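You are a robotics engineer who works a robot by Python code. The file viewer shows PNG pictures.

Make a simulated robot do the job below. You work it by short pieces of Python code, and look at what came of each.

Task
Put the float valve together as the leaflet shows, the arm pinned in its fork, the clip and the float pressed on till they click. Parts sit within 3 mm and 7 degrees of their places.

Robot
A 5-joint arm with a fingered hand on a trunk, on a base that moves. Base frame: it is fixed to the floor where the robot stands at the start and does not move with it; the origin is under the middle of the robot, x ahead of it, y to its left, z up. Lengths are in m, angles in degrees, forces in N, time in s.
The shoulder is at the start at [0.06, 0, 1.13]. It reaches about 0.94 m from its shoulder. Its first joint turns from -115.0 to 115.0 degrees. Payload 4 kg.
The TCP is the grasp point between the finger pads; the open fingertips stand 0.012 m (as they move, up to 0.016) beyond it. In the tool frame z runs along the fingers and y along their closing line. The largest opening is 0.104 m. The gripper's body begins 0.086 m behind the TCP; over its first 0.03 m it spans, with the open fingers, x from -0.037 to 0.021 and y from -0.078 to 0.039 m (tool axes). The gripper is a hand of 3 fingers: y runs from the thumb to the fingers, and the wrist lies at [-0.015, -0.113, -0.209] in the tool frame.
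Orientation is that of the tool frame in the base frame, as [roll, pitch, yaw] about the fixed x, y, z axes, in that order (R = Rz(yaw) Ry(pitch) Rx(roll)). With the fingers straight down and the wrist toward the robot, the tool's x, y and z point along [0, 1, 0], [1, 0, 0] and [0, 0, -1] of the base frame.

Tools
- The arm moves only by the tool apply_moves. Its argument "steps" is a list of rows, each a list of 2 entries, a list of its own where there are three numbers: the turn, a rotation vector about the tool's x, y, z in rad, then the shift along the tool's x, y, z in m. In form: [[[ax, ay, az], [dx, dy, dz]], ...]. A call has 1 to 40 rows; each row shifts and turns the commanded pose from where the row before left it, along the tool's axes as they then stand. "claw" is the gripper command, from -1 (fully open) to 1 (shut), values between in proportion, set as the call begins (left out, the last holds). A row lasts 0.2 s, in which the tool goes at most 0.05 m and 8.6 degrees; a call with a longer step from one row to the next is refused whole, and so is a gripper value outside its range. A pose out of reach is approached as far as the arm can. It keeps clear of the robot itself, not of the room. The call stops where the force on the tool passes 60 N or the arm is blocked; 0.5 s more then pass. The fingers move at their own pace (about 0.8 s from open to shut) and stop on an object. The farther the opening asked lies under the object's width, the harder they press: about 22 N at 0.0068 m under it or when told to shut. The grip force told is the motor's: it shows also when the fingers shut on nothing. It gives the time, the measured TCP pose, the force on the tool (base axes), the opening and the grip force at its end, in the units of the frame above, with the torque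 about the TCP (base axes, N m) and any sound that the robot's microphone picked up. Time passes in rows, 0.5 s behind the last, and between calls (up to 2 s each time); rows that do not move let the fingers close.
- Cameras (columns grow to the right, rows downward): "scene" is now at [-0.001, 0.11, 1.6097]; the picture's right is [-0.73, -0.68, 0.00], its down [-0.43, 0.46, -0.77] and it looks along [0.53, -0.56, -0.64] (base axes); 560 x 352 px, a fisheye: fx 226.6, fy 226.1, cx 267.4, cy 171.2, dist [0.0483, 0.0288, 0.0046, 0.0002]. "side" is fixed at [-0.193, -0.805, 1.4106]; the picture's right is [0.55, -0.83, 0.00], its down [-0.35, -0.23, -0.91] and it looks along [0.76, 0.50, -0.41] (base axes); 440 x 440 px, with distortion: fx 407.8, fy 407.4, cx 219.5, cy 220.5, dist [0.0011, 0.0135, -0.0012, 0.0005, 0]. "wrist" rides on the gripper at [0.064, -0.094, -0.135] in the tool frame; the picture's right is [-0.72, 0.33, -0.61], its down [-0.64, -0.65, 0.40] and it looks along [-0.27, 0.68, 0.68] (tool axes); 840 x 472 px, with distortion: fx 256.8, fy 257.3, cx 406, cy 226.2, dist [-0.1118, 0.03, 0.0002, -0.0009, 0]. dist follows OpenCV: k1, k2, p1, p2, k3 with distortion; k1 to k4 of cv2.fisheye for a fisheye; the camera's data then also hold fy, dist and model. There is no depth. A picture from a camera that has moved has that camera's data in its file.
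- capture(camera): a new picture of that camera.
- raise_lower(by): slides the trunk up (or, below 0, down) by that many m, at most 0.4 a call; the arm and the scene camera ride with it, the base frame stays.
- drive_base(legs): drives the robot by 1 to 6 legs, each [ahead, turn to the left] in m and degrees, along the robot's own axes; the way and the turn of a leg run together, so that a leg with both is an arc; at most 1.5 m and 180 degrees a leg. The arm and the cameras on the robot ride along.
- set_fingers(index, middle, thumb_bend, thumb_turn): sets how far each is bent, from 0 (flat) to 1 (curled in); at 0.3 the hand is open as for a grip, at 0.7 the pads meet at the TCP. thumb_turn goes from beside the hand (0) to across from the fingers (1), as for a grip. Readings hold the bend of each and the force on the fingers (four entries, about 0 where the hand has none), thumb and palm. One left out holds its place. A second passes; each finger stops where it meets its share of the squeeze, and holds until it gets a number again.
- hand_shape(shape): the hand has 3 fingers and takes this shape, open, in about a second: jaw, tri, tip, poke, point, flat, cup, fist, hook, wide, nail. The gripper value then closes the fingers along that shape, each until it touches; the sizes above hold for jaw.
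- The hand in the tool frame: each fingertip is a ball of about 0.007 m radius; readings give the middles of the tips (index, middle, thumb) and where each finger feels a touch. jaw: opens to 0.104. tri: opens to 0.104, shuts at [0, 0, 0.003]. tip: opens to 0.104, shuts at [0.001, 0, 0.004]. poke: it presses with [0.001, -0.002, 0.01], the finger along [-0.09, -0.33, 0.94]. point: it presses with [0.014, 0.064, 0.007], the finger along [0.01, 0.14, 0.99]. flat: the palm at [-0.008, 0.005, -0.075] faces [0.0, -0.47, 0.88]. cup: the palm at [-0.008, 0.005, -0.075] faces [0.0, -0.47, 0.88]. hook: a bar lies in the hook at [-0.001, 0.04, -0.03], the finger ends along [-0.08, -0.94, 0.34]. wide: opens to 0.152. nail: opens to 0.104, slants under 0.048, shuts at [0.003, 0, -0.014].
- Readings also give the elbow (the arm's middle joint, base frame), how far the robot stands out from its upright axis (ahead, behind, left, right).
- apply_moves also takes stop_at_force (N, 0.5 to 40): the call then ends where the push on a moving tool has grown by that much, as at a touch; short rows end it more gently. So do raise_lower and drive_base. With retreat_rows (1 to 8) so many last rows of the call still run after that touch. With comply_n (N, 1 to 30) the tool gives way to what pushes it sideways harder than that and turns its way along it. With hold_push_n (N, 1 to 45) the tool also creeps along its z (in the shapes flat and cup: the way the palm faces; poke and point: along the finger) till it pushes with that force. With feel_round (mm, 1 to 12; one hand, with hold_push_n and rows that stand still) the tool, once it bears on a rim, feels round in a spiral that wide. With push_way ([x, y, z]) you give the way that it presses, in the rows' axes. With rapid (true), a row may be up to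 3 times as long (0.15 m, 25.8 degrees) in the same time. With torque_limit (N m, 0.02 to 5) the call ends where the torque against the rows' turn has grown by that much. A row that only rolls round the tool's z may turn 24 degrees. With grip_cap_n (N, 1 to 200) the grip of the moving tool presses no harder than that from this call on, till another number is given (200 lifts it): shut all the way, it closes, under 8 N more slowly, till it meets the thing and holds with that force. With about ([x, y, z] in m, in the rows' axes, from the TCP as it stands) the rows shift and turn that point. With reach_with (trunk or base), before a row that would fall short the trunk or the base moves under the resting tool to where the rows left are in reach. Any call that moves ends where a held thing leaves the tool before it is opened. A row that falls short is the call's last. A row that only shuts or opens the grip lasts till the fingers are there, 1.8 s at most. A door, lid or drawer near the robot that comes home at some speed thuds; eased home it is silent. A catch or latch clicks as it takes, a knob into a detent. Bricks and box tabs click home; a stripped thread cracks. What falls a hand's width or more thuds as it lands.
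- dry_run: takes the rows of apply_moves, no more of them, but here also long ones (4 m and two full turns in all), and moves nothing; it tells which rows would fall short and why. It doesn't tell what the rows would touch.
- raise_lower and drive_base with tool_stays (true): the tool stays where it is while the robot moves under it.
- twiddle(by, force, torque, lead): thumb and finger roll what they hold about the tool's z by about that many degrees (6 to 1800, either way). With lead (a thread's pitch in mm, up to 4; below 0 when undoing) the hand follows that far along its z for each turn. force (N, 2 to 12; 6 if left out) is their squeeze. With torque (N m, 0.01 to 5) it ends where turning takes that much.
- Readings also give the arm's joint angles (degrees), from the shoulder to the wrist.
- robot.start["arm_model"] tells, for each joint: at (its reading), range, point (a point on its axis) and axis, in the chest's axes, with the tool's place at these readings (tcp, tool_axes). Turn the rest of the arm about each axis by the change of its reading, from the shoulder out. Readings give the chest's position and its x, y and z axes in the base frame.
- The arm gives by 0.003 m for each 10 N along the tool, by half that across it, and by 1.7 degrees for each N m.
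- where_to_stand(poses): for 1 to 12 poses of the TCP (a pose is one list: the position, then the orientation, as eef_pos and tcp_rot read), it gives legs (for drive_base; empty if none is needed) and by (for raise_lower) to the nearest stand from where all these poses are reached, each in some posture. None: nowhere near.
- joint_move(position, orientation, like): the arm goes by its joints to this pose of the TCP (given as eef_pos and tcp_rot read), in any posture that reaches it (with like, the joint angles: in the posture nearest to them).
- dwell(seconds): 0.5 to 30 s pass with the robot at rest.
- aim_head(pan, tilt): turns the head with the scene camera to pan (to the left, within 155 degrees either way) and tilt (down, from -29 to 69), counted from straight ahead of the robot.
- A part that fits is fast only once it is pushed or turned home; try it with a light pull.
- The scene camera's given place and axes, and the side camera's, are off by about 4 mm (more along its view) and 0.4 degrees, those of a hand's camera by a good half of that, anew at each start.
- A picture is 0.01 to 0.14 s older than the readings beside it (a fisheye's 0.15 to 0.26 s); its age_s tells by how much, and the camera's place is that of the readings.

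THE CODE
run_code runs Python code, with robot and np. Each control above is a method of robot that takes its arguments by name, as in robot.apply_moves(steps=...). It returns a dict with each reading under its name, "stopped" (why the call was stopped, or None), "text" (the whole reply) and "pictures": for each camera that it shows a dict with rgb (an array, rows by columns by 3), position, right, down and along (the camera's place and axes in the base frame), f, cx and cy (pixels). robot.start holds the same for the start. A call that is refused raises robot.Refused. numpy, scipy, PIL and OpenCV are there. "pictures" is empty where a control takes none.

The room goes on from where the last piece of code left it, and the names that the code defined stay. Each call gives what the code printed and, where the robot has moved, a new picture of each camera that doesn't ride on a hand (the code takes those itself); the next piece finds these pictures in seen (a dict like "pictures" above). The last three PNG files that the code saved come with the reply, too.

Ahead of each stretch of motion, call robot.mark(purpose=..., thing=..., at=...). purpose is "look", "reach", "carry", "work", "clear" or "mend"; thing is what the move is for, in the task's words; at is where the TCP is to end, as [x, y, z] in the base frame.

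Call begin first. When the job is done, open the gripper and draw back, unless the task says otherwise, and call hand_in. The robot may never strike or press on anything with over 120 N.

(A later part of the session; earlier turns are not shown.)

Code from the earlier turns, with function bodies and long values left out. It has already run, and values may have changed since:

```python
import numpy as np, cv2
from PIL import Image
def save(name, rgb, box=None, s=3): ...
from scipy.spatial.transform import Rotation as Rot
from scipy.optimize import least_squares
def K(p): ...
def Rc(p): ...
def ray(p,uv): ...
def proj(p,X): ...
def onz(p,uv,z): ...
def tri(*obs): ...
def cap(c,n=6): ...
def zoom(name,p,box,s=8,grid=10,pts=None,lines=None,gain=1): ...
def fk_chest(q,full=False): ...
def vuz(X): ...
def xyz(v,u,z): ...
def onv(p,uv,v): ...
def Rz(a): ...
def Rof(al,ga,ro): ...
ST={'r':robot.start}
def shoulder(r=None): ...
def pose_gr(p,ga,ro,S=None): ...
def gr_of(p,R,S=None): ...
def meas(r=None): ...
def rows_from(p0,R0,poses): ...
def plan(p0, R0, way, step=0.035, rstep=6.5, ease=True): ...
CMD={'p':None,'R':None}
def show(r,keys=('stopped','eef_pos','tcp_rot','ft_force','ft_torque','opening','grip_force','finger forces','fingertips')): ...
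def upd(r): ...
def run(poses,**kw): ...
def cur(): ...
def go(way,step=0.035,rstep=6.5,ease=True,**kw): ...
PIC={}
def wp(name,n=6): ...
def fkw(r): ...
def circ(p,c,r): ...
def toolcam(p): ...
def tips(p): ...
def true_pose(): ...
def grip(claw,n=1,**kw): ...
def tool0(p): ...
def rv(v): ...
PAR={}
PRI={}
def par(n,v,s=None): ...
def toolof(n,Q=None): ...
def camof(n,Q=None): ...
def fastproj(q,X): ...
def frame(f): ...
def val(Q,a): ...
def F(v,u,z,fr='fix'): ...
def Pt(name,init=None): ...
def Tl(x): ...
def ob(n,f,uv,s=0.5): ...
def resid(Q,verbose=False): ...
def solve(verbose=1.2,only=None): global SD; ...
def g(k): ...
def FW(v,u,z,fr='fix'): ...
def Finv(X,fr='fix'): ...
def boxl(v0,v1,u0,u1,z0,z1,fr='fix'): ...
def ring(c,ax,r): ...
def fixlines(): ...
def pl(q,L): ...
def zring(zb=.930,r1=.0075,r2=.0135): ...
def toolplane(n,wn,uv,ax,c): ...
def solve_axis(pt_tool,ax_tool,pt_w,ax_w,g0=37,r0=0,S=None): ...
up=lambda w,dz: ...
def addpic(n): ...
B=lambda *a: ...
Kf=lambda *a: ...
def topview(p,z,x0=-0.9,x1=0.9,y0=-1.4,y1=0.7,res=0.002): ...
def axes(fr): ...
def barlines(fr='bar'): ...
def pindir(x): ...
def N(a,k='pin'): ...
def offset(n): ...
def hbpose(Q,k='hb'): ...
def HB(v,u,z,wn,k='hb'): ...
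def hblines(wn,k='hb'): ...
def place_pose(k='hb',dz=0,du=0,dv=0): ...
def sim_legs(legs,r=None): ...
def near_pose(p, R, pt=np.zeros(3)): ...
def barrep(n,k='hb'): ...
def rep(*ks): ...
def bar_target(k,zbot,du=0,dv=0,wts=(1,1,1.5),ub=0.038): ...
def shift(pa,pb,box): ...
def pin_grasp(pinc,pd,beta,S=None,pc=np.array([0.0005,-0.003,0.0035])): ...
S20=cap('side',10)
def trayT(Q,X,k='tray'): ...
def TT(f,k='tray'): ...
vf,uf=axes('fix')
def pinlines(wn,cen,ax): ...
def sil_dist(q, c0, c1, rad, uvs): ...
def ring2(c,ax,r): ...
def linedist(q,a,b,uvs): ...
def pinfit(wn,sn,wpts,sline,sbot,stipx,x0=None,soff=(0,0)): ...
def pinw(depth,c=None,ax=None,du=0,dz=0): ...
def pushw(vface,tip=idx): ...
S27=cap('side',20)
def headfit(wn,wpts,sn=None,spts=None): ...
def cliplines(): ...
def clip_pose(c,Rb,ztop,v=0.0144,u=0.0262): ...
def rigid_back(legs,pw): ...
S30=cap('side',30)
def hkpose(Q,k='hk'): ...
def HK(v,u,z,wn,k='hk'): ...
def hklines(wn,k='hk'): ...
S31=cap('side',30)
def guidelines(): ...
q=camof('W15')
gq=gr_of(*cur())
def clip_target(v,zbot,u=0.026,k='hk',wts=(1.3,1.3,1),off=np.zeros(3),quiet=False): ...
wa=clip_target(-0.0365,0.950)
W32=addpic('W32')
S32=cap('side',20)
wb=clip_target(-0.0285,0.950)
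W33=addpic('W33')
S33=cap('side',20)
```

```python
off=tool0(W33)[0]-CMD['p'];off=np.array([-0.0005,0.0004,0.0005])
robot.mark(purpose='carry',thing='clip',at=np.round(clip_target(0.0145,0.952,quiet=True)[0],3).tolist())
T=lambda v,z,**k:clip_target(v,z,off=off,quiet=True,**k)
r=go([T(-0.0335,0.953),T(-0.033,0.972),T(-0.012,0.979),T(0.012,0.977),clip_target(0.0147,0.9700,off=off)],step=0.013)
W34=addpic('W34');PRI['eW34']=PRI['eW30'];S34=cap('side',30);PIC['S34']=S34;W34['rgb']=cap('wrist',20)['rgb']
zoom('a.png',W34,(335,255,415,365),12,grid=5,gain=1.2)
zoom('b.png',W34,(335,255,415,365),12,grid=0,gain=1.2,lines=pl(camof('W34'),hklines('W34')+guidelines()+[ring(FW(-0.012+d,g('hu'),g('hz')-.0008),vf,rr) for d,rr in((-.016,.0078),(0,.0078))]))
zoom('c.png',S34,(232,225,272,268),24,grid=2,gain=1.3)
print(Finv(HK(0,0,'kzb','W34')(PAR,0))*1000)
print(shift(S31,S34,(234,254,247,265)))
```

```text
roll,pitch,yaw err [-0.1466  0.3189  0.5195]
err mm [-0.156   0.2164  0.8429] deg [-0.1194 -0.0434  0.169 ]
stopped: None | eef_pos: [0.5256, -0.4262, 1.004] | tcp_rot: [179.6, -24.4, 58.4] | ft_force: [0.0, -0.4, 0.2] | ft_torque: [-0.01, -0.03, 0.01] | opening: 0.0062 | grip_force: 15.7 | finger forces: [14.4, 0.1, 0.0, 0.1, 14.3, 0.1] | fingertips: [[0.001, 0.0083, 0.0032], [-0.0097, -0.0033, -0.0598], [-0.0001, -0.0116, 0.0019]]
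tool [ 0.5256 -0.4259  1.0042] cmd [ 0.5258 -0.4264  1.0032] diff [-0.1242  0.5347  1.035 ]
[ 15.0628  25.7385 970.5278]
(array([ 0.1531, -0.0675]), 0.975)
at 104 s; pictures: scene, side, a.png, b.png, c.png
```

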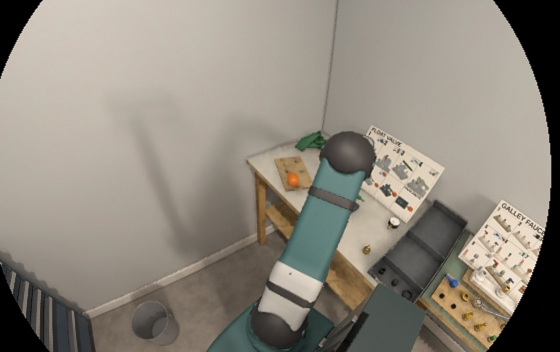

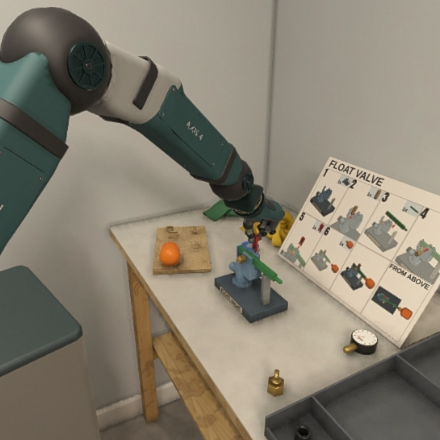

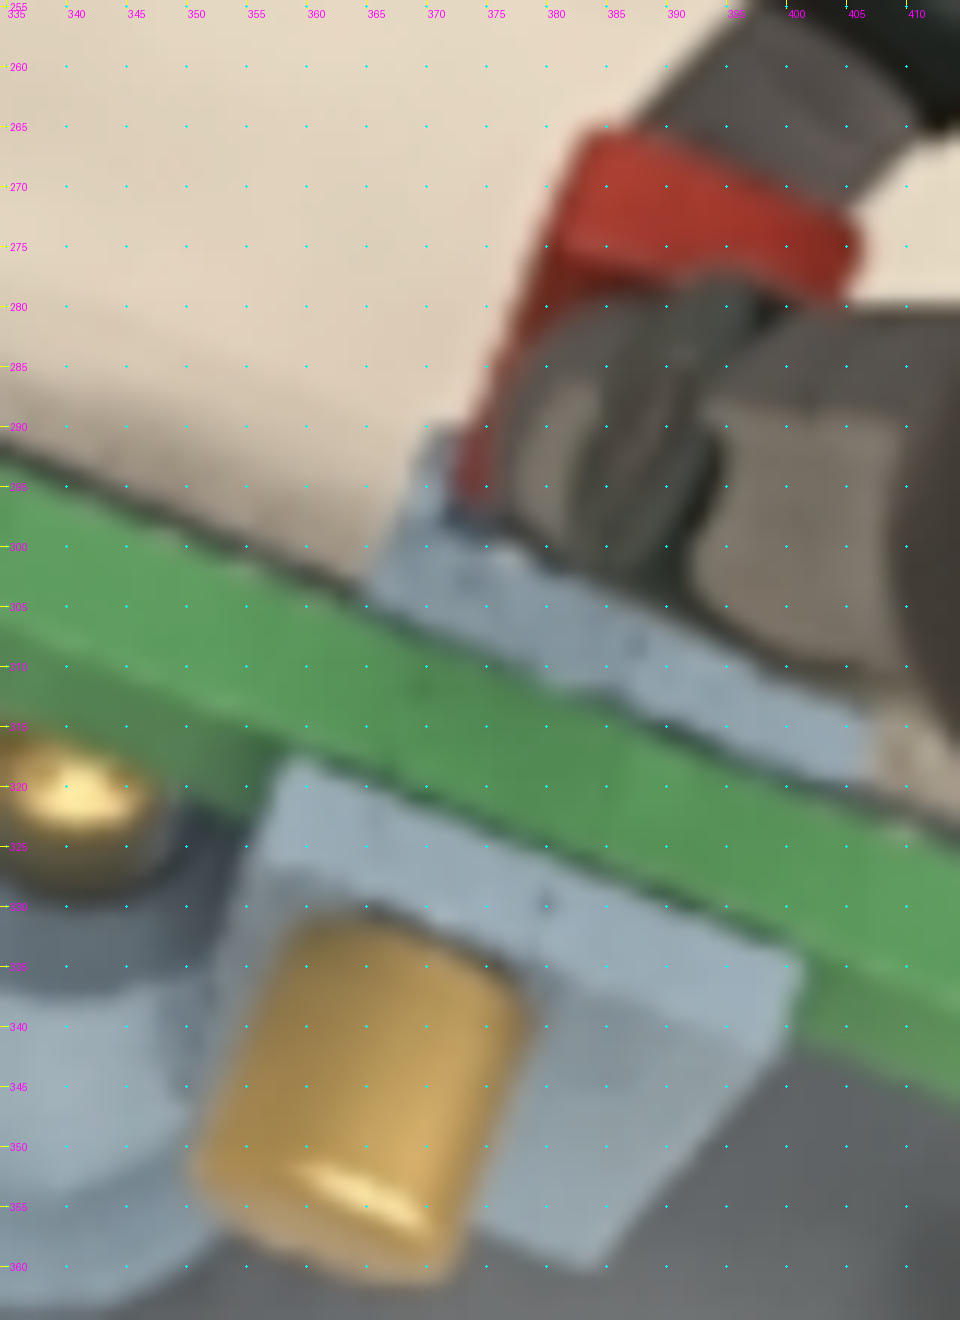

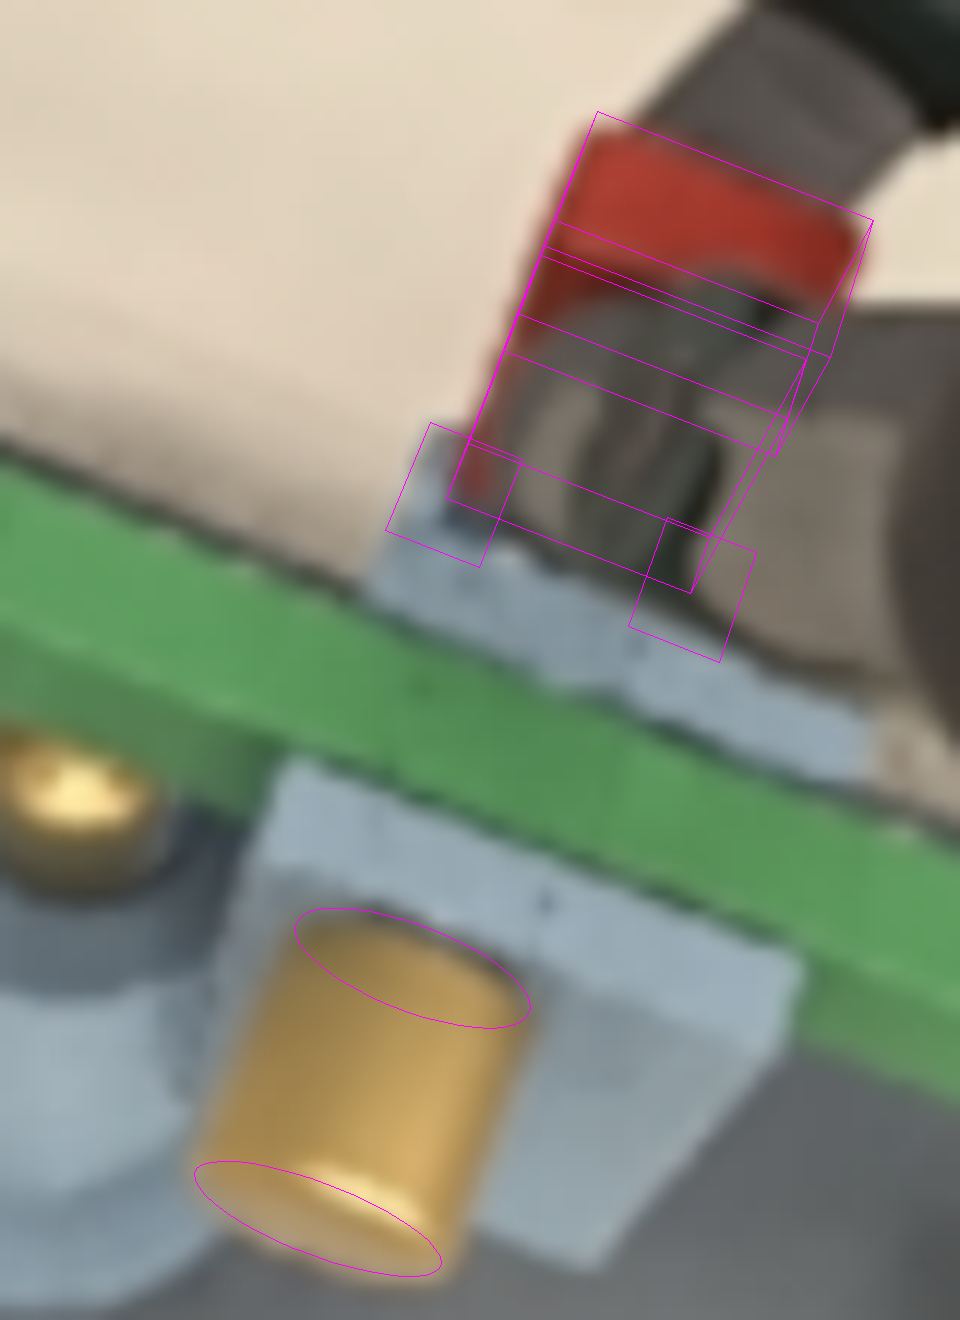

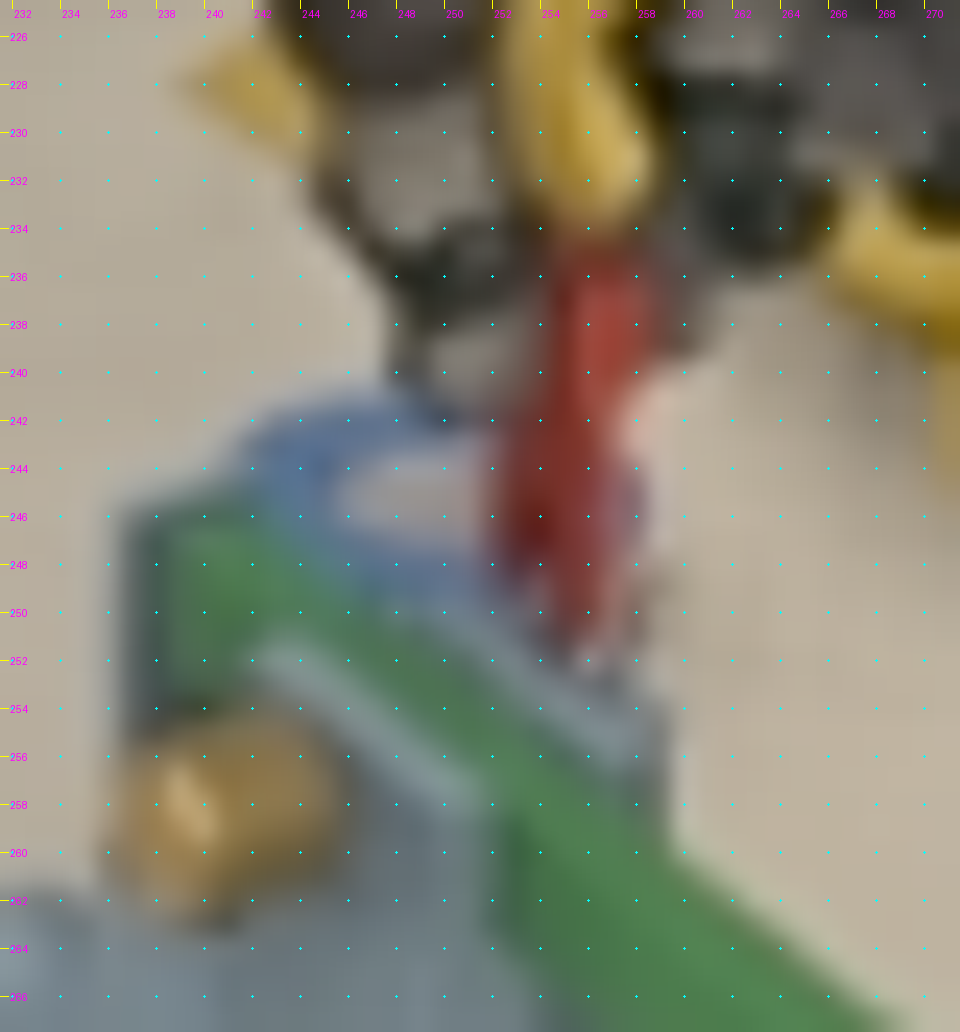

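```python
q=camof('W34')
L=pl(q,hklines('W34')+guidelines())
c=np.mean(np.vstack(L),0);print(c)
box=(c[0]-70,c[1]-60,c[0]+70,c[1]+60)
zoom('a.png',PIC['W34'],box,s=7,gain=1.3)
zoom('b.png',PIC['W34'],box,s=7,lines=L,gain=1.3)
save('c.png',PIC['W34']) if False else Image.fromarray(PIC['W34']['rgb']).save('c.png')
print({k:round(g(k)*1000,2) for k in ['c2','gv','gu0','gl0','gl1','gu1','gz','kt','kbt','kw','kz0','kz','kzb']})
```

```text
[386.2152 287.6747]
{'c2': np.float64(12.0), 'gv': np.float64(20.46), 'gu0': np.float64(14.29), 'gl0': np.float64(20.97), 'gl1': np.float64(31.5), 'gu1': np.float64(37.95), 'gz': np.float64(964.84), 'kt': np.float64(4.71), 'kbt': np.float64(2.1), 'kw': np.float64(8.46), 'kz0': np.float64(888.48), 'kz': np.float64(900.76), 'kzb': np.float64(863.37)}
at 104 s; pictures: a.png, b.png, c.png
```

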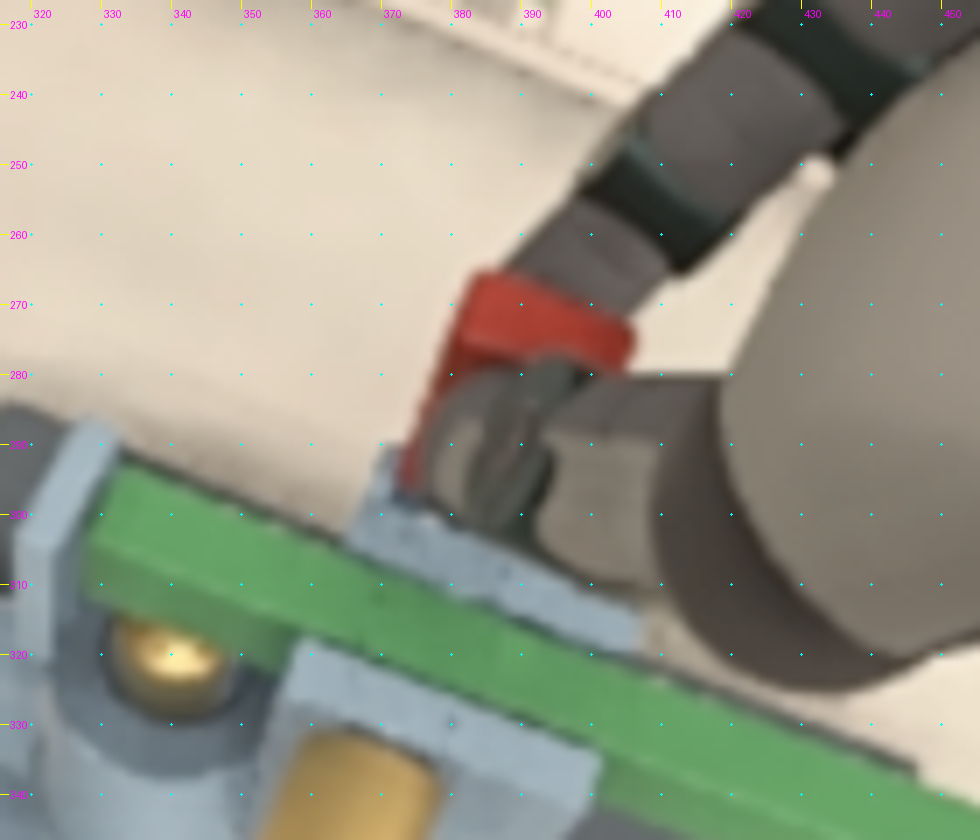

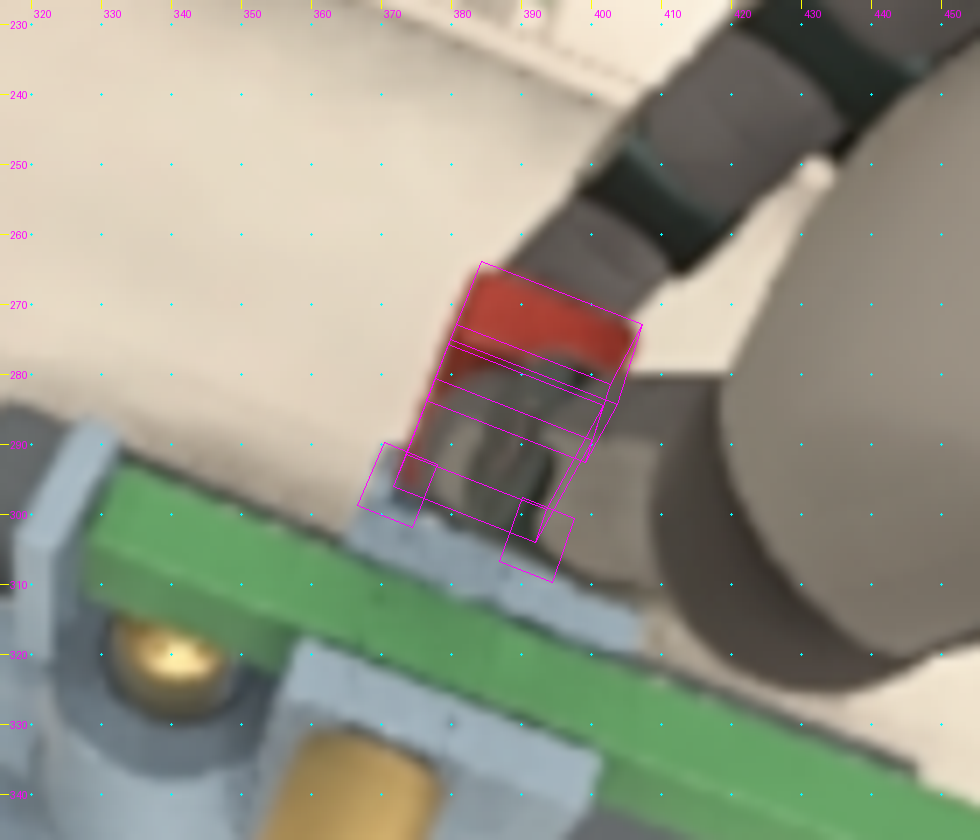

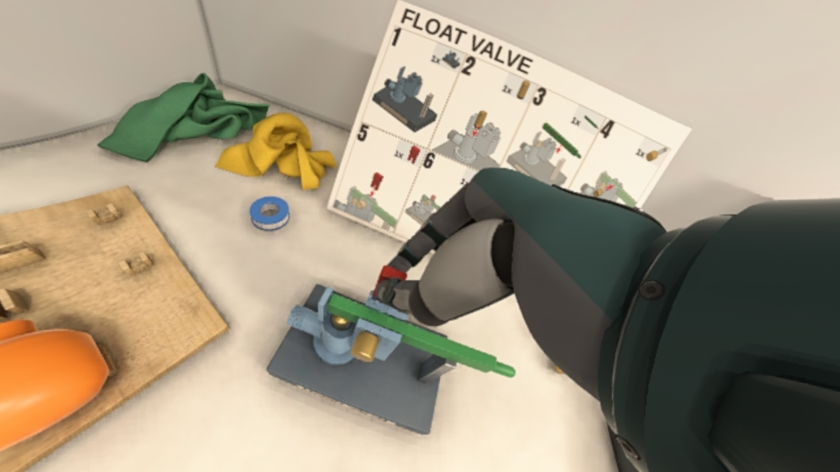

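```python
w1=T(.0148,.9665);w2=T(.0144,.9645);w3=T(.0144,.9605)
robot.mark(purpose='carry',thing='clip',at=[float(x) for x in w3[0]])
f0=np.array(ST['r']['force']) if 'force' in ST['r'] else None
print(ST['r'].keys())
r=go([w1,w2,w3],step=0.002,ease=False,stop_at_force=4)
print(r['text'])
addpic('W35');PRI['eW35']=PRI['eW30']
q=camof('W35')
L=pl(q,hklines('W35')+guidelines())
c=np.mean(np.vstack(L),0);print(c)
box=(c[0]-70,c[1]-60,c[0]+70,c[1]+60)
zoom('a.png',PIC['W35'],box,s=7,gain=1.3)
zoom('b.png',PIC['W35'],box,s=7,lines=L,gain=1.3)
print(np.array(Finv(HK(0,0,'kzb','W35')(PAR,0)))*1000)
```

```text
dict_keys(['stopped', 'text', 'time', 'eef_pos', 'tcp_rot', 'ft_force', 'ft_torque', 'opening', 'grip_force', 'shape', 'bend', 'finger forces', 'fingertips', 'touch', 'joint angles', 'elbow', "joints allow a turn about the tool's z of", 'trunk travel left (down, up)', 'robot x, y, heading', 'stands out', 'chest position', 'chest axes', 'head pan, tilt', 'pictures'])
err mm [-0.3915  0.3776 -0.6569] deg [-0.1712 -0.1207  0.1219]
stopped: None | eef_pos: [0.5251, -0.4259, 0.993] | tcp_rot: [179.5, -24.4, 58.4] | ft_force: [0.2, 0.5, 0.3] | ft_torque: [-0.04, -0.02, 0.0] | opening: 0.0062 | grip_force: 16.0 | finger forces: [14.3, 0.0, 0.0, 0.1, 14.2, 0.1] | fingertips: [[0.001, 0.0083, 0.0032], [-0.0097, -0.0033, -0.0598], [-0.0001, -0.0116, 0.0019]]
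time: 105.2
eef_pos: [0.5251, -0.4259, 0.993]
tcp_rot: [179.5, -24.4, 58.4]
ft_force: [0.2, 0.5, 0.3]
ft_torque: [-0.04, -0.02, 0.0]
opening: 0.0062
grip_force: 16.0
shape: tip
bend: [0.69, 1.0, 0.67, 1.0]
finger forces: [14.3, 0.0, 0.0, 0.1, 14.2, 0.1]
fingertips: [[0.001, 0.0083, 0.0032], [-0.0097, -0.0033, -0.0598], [-0.0001, -0.0116, 0.0019]]
touch: [[0.0006, 0.0043, 0.003], -, [0.0005, -0.0065, 0.0022]]
joint angles: [78.8, 36.4, 0.0, 94.4, 0.0, 5.4, 36.7]
elbow: [0.0818, -0.4343, 1.3835]
joints allow a turn about the tool's z of: [0.0, 0.0]
trunk travel left (down, up): [-0.643, 0.347]
robot x, y, heading: [-0.1629, -0.4769, 75.4]
stands out: [0.286, 0.286, 0.326, 0.687]
chest position: [-0.1642, -0.4794, 1.1312]
chest axes: [[0.2501, 0.9682, 0.0], [-0.9682, 0.2501, 0.0001], [0.0001, 0.0, 1.0]]
head pan, tilt: [-46.9, 39.5]
tool [ 0.5252 -0.4261  0.9934] cmd [ 0.5255 -0.4263  0.9937] diff [-0.2899  0.1937 -0.3014]
[386.7214 286.2766]
[ 14.7737  26.1304 959.6906]
at 105 s; pictures: scene, side, a.png, b.png
```

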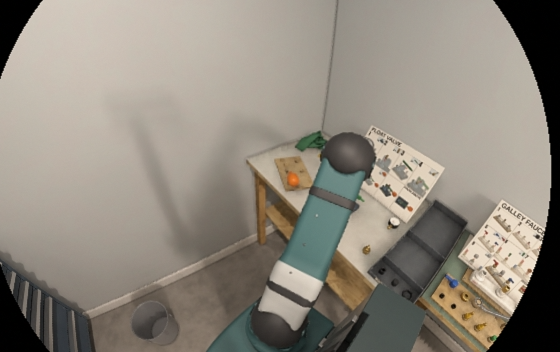

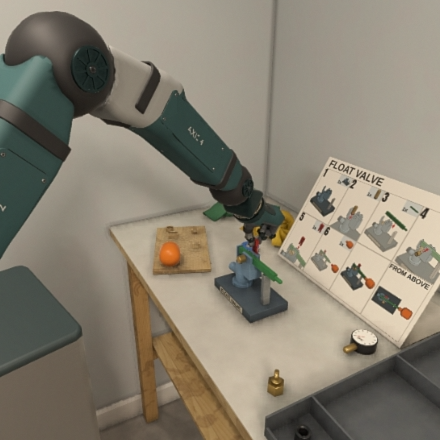

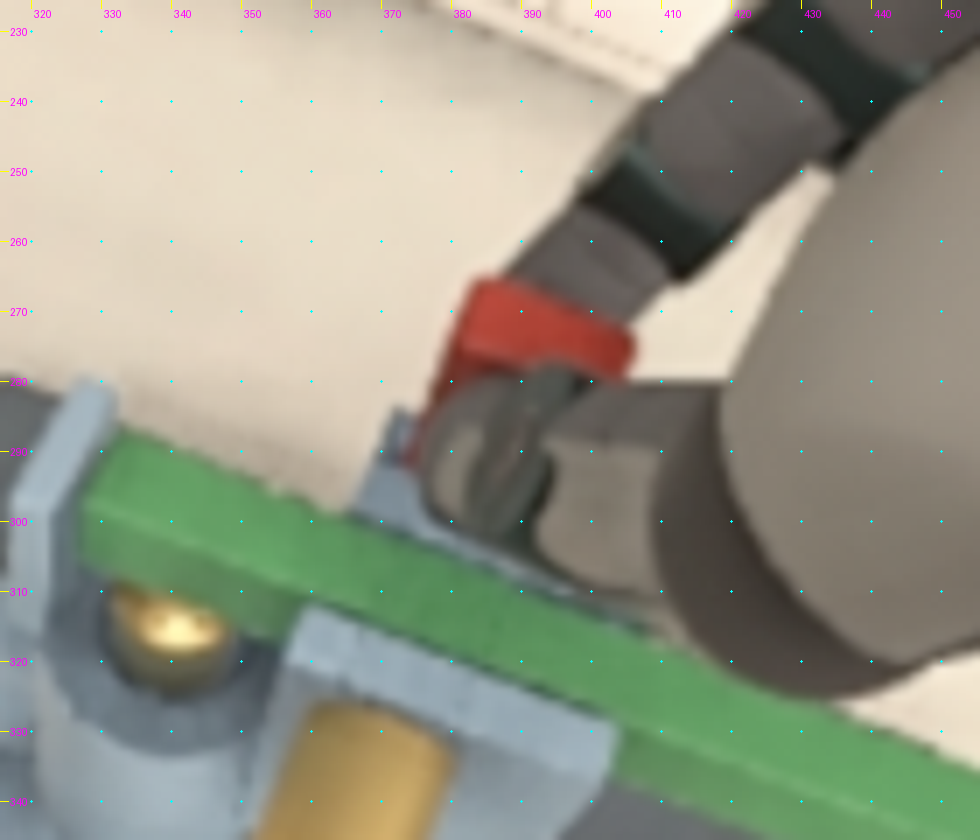

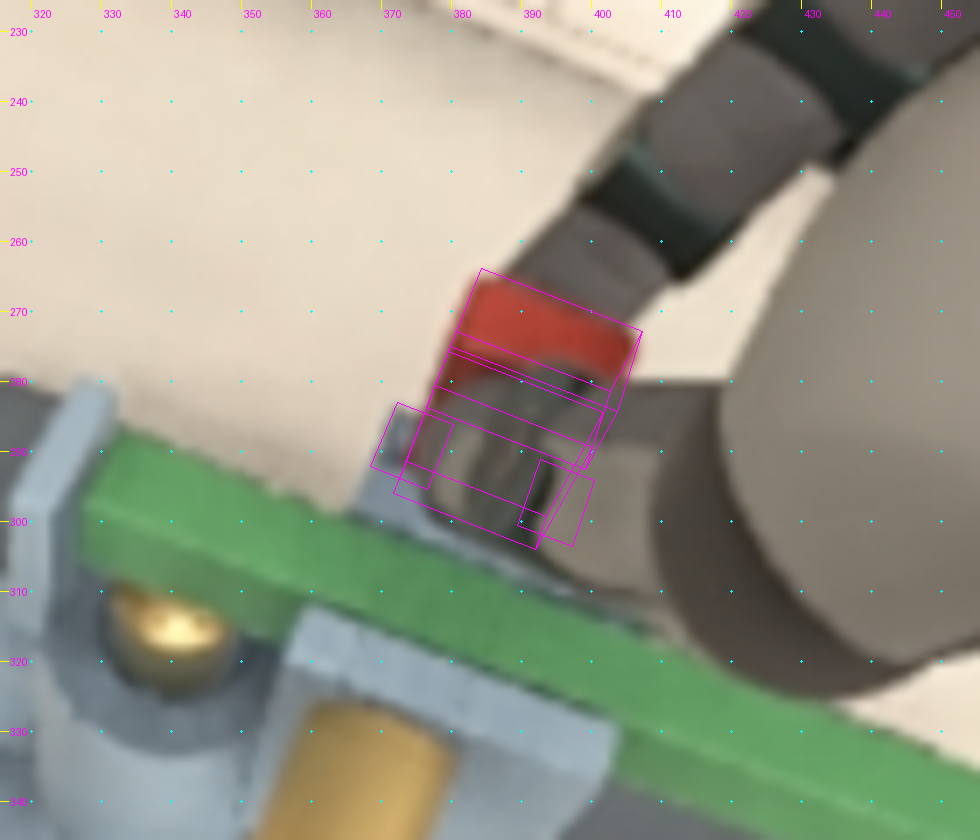

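```python
w3=T(.0144,.948)
robot.mark(purpose='work',thing='clip',at=[float(x) for x in w3[0]])
r=go([w3],step=0.002,ease=False,stop_at_force=14)
print(r['text'])
addpic('W36');PRI['eW36']=PRI['eW30']
q=camof('W36')
L=pl(q,hklines('W36')+guidelines())
c=np.mean(np.vstack(L),0);print(c)
box=(c[0]-70,c[1]-60,c[0]+70,c[1]+60)
zoom('a.png',PIC['W36'],box,s=7,gain=1.3)
zoom('b.png',PIC['W36'],box,s=7,lines=L,gain=1.3)
print(np.array(Finv(HK(0,0,'kzb','W36')(PAR,0)))*1000)
```

```text
err mm [0.2085 0.1777 2.3431] deg [-0.0489 -0.3031  0.0797]
stopped: None | eef_pos: [0.5257, -0.4261, 0.9835] | tcp_rot: [179.4, -24.6, 58.4] | ft_force: [0.0, -2.4, 2.2] | ft_torque: [0.0, -0.02, -0.01] | opening: 0.0062 | grip_force: 16.3 | finger forces: [14.7, 0.0, 0.0, 0.0, 14.6, 0.0] | fingertips: [[0.001, 0.0083, 0.0032], [-0.0097, -0.0033, -0.0598], [-0.0001, -0.0116, 0.0019]]
time: 107.0
eef_pos: [0.5257, -0.4261, 0.9835]
tcp_rot: [179.4, -24.6, 58.4]
ft_force: [0.0, -2.4, 2.2]
ft_torque: [0.0, -0.02, -0.01]
opening: 0.0062
grip_force: 16.3
shape: tip
bend: [0.69, 1.0, 0.67, 1.0]
finger forces: [14.7, 0.0, 0.0, 0.0, 14.6, 0.0]
fingertips: [[0.001, 0.0083, 0.0032], [-0.0097, -0.0033, -0.0598], [-0.0001, -0.0116, 0.0019]]
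touch: [[0.0009, 0.0038, 0.0042], -, [-0.0005, -0.0059, 0.0037]]
joint angles: [78.8, 37.6, 0.0, 94.5, 0.0, 4.1, 36.8]
elbow: [0.0858, -0.4345, 1.3744]
joints allow a turn about the tool's z of: [0.0, 0.0]
trunk travel left (down, up): [-0.643, 0.347]
robot x, y, heading: [-0.1629, -0.4769, 75.4]
stands out: [0.286, 0.286, 0.326, 0.687]
chest position: [-0.1644, -0.4797, 1.1312]
chest axes: [[0.2502, 0.9682, 0.0003], [-0.9682, 0.2502, 0.0], [-0.0001, -0.0003, 1.0]]
head pan, tilt: [-46.9, 39.5]
heard: snap
tool [ 0.5254 -0.4256  0.9838] cmd [ 0.5255 -0.4263  0.9812] diff [-0.1394  0.6782  2.5943]
[387.4291 285.0807]
[ 14.7412  25.5732 950.0877]
at 107 s; pictures: scene, side, a.png, b.png
```

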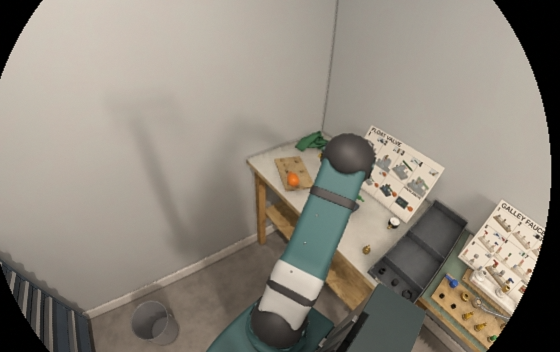

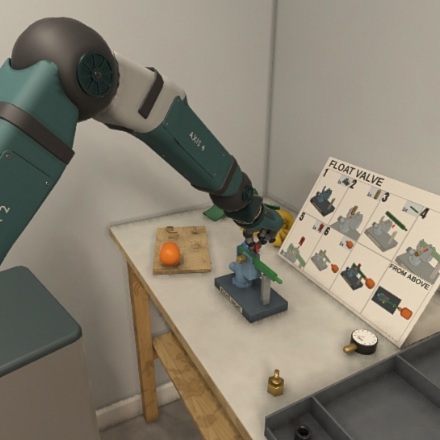

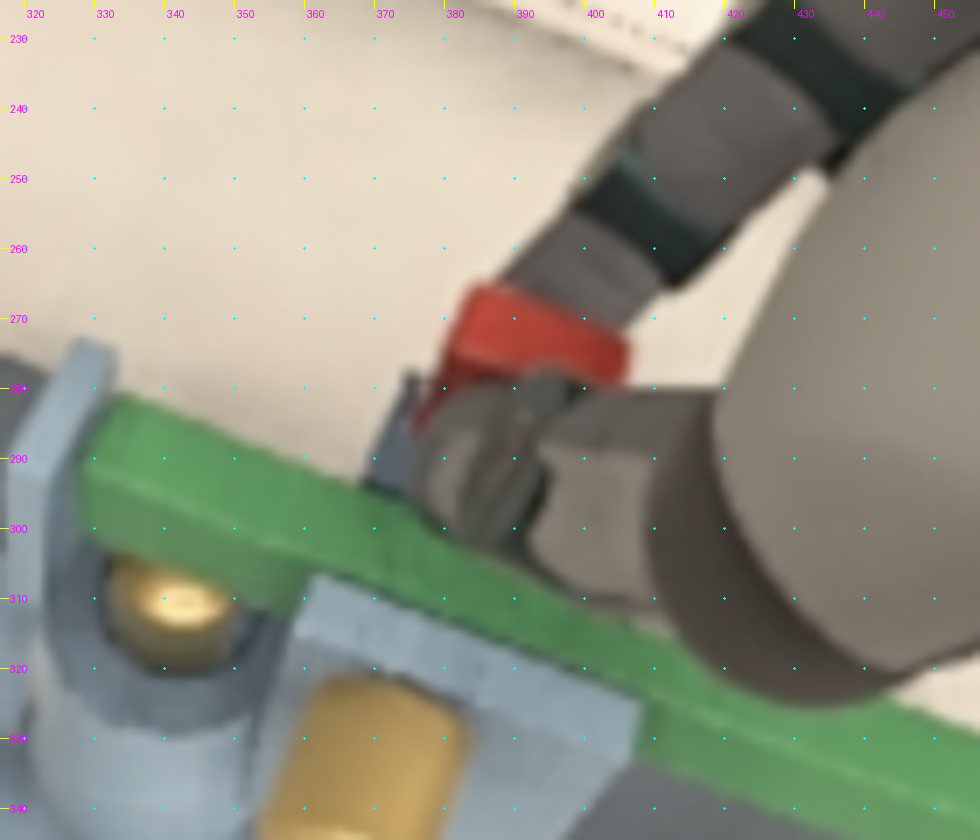

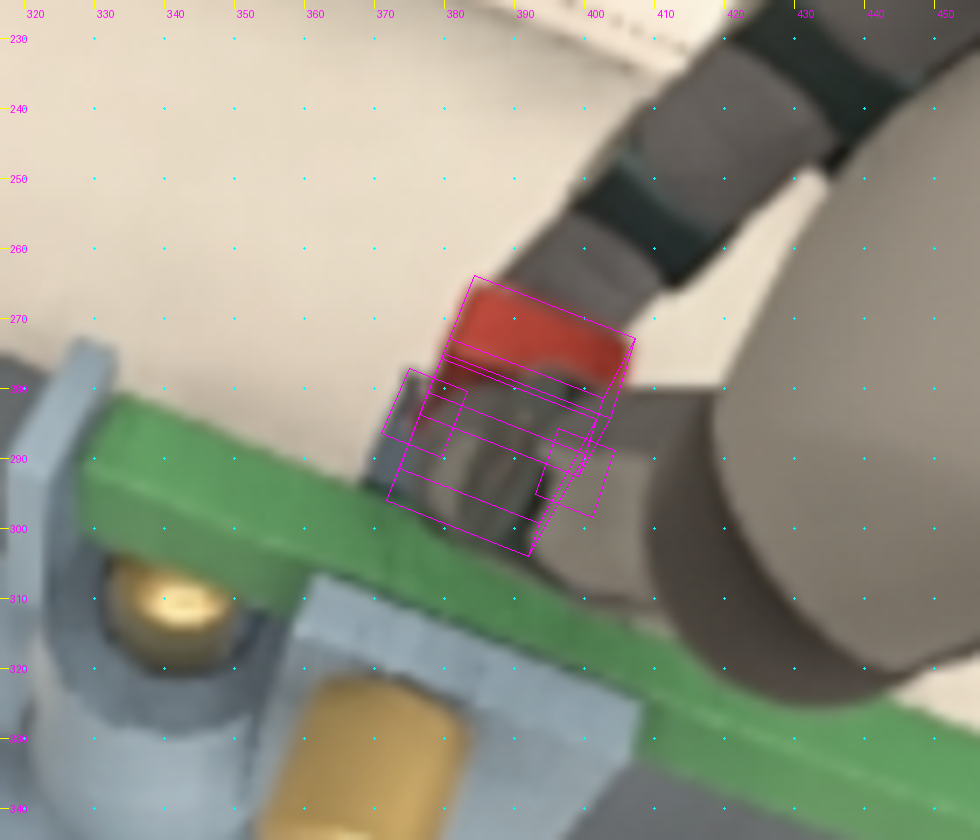

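```python
w3=T(.0144,.9532)
robot.mark(purpose='work',thing='clip',at=[float(x) for x in w3[0]])
r=go([w3],step=0.0015,ease=False,stop_at_force=6)
print(r['text'][:330]); print([l for l in r['text'].split('\n') if 'heard' in l])
addpic('W37');PRI['eW37']=PRI['eW30']
q=camof('W37')
L=pl(q,hklines('W37')+guidelines())
c=np.mean(np.vstack(L),0);print(c)
box=(c[0]-70,c[1]-60,c[0]+70,c[1]+60)
zoom('a.png',PIC['W37'],box,s=7,gain=1.3)
print(np.array(Finv(HK(0,0,'kzb','W37')(PAR,0)))*1000)
```

```text
err mm [-0.592  -0.1164 -0.9564] deg [-0.059  -0.3026  0.0648]
stopped: stopped in row 4: the force on the tool changed by as much as was asked; the commanded pose now lies on the row's line, as far along as the tool got | eef_pos: [0.5249, -0.4264, 0.9854] | tcp_rot: [179.4, -24.6, 58.4] | ft_force: [0.4, -0.2, -0.1] | ft_torque: [-0.01, 0.02, 0.03] | opening: 0.006 | grip_force: 16.4 | finger forces: [14.4, 0.0, 0.0, 0.0, 14.0, 0.0] | fingertips: [[0.001, 0.0083, 0.0032], [-0.0097, -0.0033, -0.0598], [0.0012, -0.0111, 0.0028]]
time: 108.7
eef_pos: [0.5249, -0.4264, 0.9854]
tcp_rot: [179.4, -24.6, 58.4]
ft_force: [0.4, -0.2, -0.1]
ft_torque: [-0.01, 0.02, 0.03]
opening: 0.006
grip_force: 16.4
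shape: tip
bend: [0.69, 1.0, 0.67, 1.0]
finger forces: [14.4, 0.0, 0.0, 0.0, 14.0, 0.0]
fingertips: [[0.001, 0.0083, 0.0032], [-0.0097, -0.0033, -0.0598], [0.0012
['heard: pop']
tool [ 0.5244 -0.4264  0.9851] cmd None diff None
[387.0662 285.0152]
[ 14.2976  26.7859 951.3895]
at 109 s; pictures: scene, side, a.png
```

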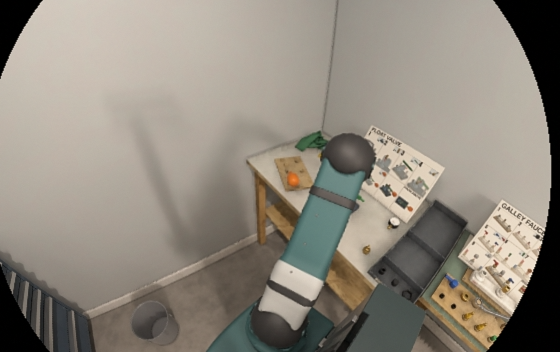

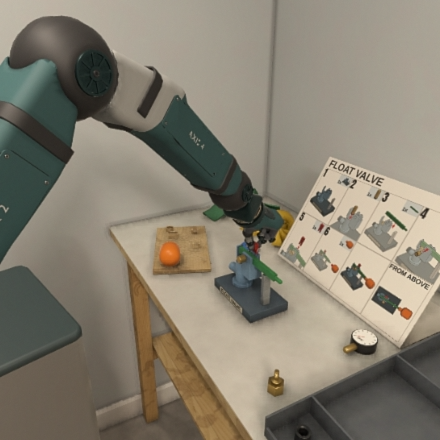

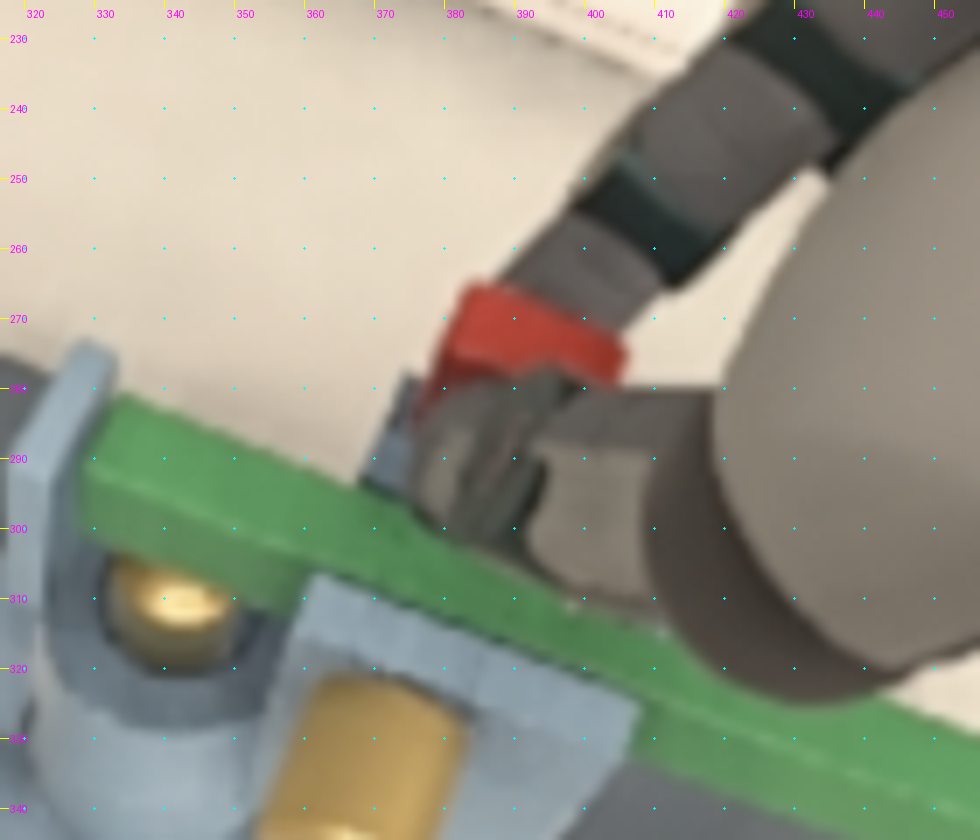

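```python
p_old,R_old=T(.0144,.948)[0],None
w_=T(.0144,.9532)
pm,Rm=meas(); print(pm, w_[0])
# commanded pose lies on the row's line, as far as the tool got
pc=w_[0].copy(); pc[2]=pm[2]
CMD['p'],CMD['R']=pc,pose_gr(pc,w_[1],w_[2])
w2=T(.0144,.9625)
robot.mark(purpose='mend',thing='clip',at=[float(x) for x in w2[0]])
r=go([w2],step=0.003,ease=False,stop_at_force=8)
print(r['text'][:330]); print([l for l in r['text'].split('\n') if 'heard' in l])
addpic('W38');PRI['eW38']=PRI['eW30']
q=camof('W38')
L=pl(q,hklines('W38')+guidelines())
c=np.mean(np.vstack(L),0);print(c)
box=(316,227,456,367)
zoom('a.png',PIC['W38'],box,s=7,gain=1.3)
zoom('b.png',PIC['W35'],box,s=7,gain=1.3)
print(np.array(Finv(HK(0,0,'kzb','W38')(PAR,0)))*1000)
```

```text
[ 0.5249 -0.4264  0.9854] [ 0.5255 -0.4263  0.9864]
err mm [-0.8915  1.1779 -0.9569] deg [-0.0493 -0.303   0.0792]
stopped: None | eef_pos: [0.5246, -0.4251, 0.9947] | tcp_rot: [179.4, -24.6, 58.4] | ft_force: [0.5, 0.5, 0.1] | ft_torque: [0.0, 0.01, 0.0] | opening: 0.006 | grip_force: 16.4 | finger forces: [14.2, 0.0, 0.0, 0.0, 14.0, 0.0] | fingertips: [[0.001, 0.0083, 0.0032], [-0.0097, -0.0033, -0.0598], [0.0012, -0.0111, 0.0028]]
time: 109.9
eef_pos: [0.5246, -0.4251, 0.9947]
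tcp_rot: [179.4, -24.6, 58.4]
ft_force: [0.5, 0.5, 0.1]
ft_torque: [0.0, 0.01, 0.0]
opening: 0.006
grip_force: 16.4
shape: tip
bend: [0.69, 1.0, 0.67, 1.0]
finger forces: [14.2, 0.0, 0.0, 0.0, 14.0, 0.0]
fingertips: [[0.001, 0.0083, 0.0032], [-0.0097, -0.0033, -0.0598], [0.0012, -0.
[]
tool [ 0.5255 -0.4256  0.9954] cmd [ 0.5255 -0.4263  0.9957] diff [ 0.0517  0.6691 -0.2341]
[386.76   286.6269]
[ 14.9038  25.497  961.7593]
at 110 s; pictures: scene, side, a.png, b.png
```

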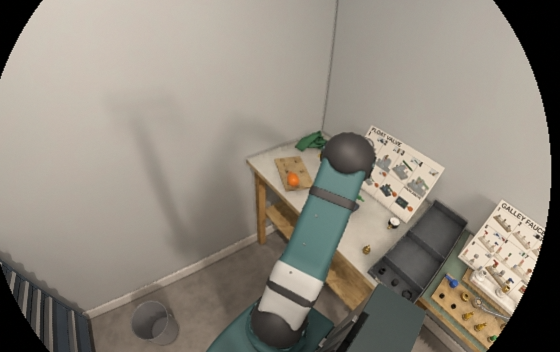

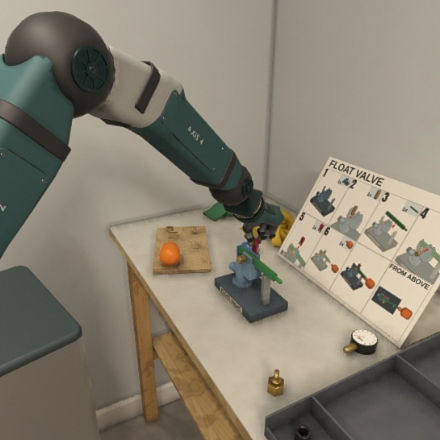

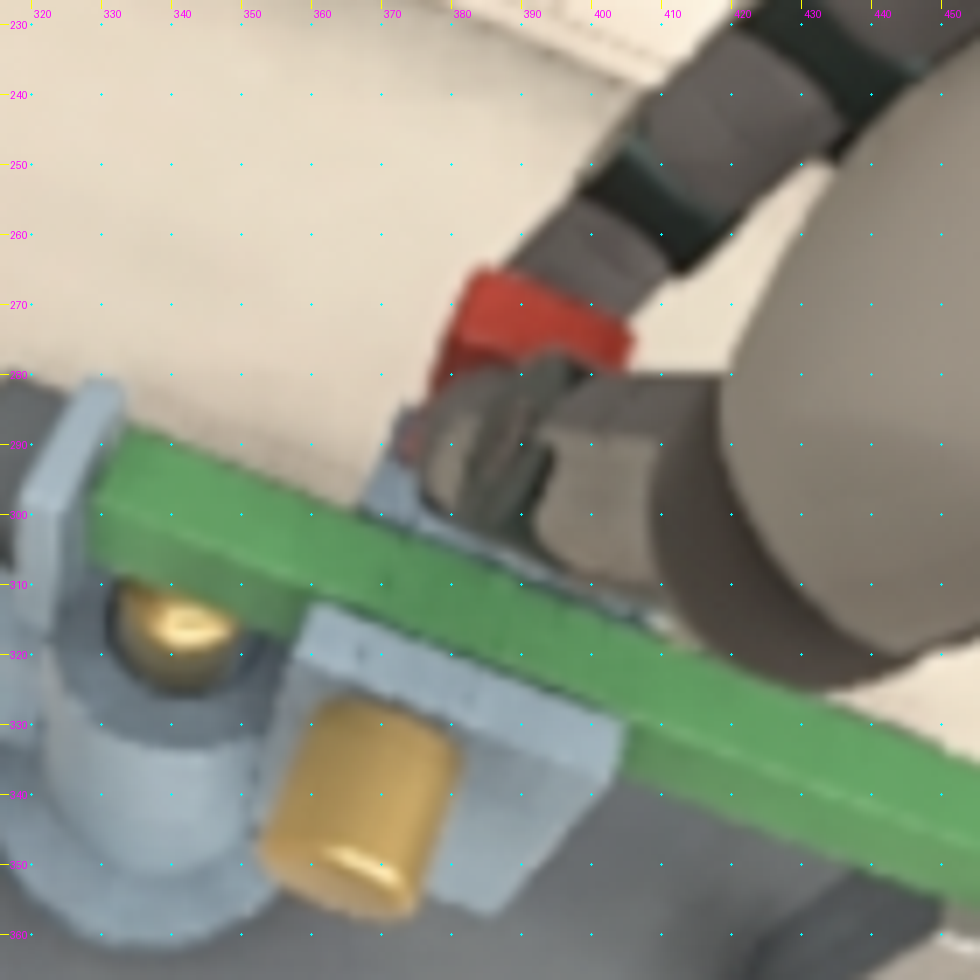

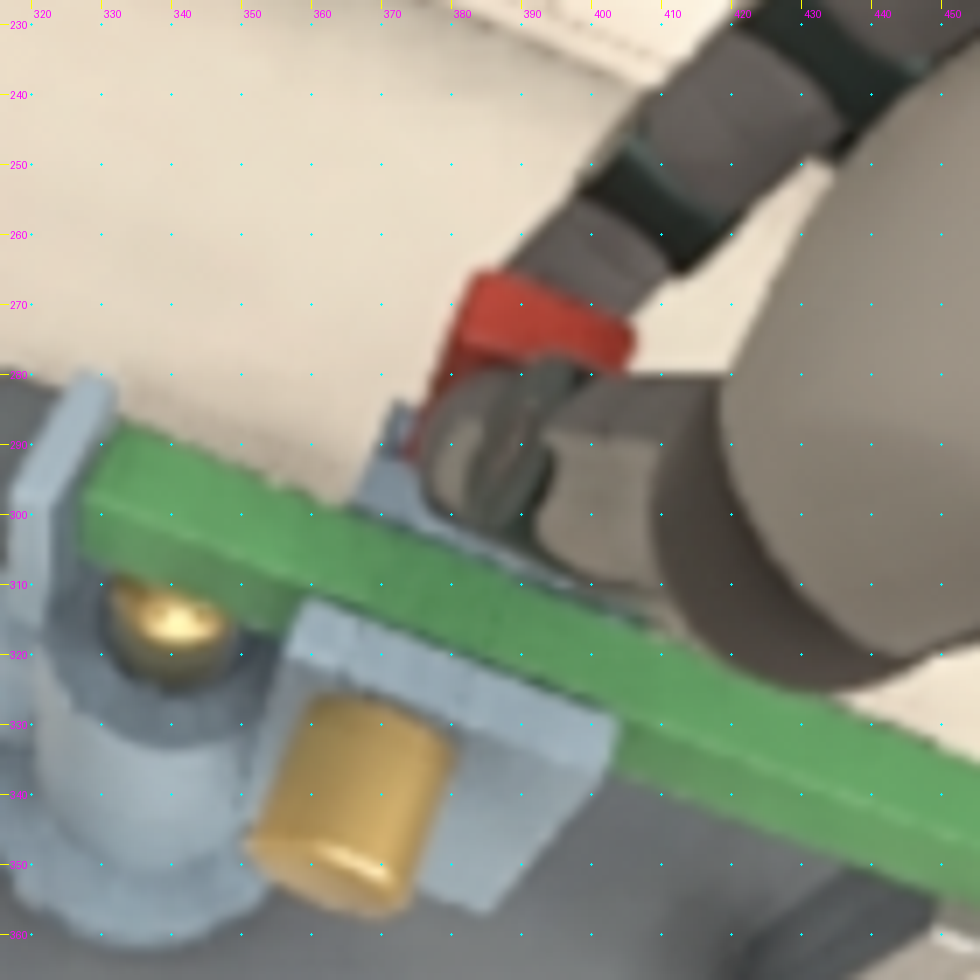

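```python
w2=T(.0145,.953,u=.0264);w3=T(.0145,.9455,u=.0264)
robot.mark(purpose='work',thing='clip',at=[float(x) for x in w3[0]])
r=go([w2,w3],step=0.002,ease=False,stop_at_force=18)
print(r['text'][:400]); print([l for l in r['text'].split('\n') if 'heard' in l])
addpic('W39');PRI['eW39']=PRI['eW30']
box=(316,227,456,367)
zoom('a.png',PIC['W39'],box,s=7,gain=1.3)
zoom('b.png',PIC['W36'],box,s=7,gain=1.3)
print(np.array(Finv(HK(0,0,'kzb','W39')(PAR,0)))*1000)
```

```text
err mm [-0.2909  0.5702  4.5424] deg [-0.0835 -0.3811  0.1574]
stopped: None | eef_pos: [0.5251, -0.4261, 0.9832] | tcp_rot: [179.3, -24.6, 58.5] | ft_force: [0.4, -1.4, 7.7] | ft_torque: [0.0, -0.02, 0.0] | opening: 0.0059 | grip_force: 16.1 | finger forces: [16.0, 0.0, 0.0, 0.1, 14.9, 0.0] | fingertips: [[0.001, 0.0083, 0.0032], [-0.0097, -0.0033, -0.0598], [0.0012, -0.0111, 0.0028]]
time: 111.9
eef_pos: [0.5251, -0.4261, 0.9832]
tcp_rot: [179.3, -24.6, 58.5]
ft_force: [0.4, -1.4, 7.7]
ft_torque: [0.0, -0.02, 0.0]
opening: 0.0059
grip_force: 16.1
shape: tip
bend: [0.69, 1.0, 0.67, 1.0]
finger forces: [16.0, 0.0, 0.0, 0.1, 14.9, 0.0]
fingertips: [[0.001, 0.0083, 0.0032], [-0.0097, -0.0033, -0.0598], [0.0012, -0.0111, 0.0028]]
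touch: [[0.0009, 0.004, 0.0041], -, [0.0008, -0.0063
['heard: snap']
tool [ 0.5253 -0.4259  0.9837] cmd [ 0.5254 -0.4267  0.9787] diff [-0.0911  0.7256  5.0751]
[ 14.9681  25.8665 950.0668]
at 112 s; pictures: scene, side, a.png, b.png
```

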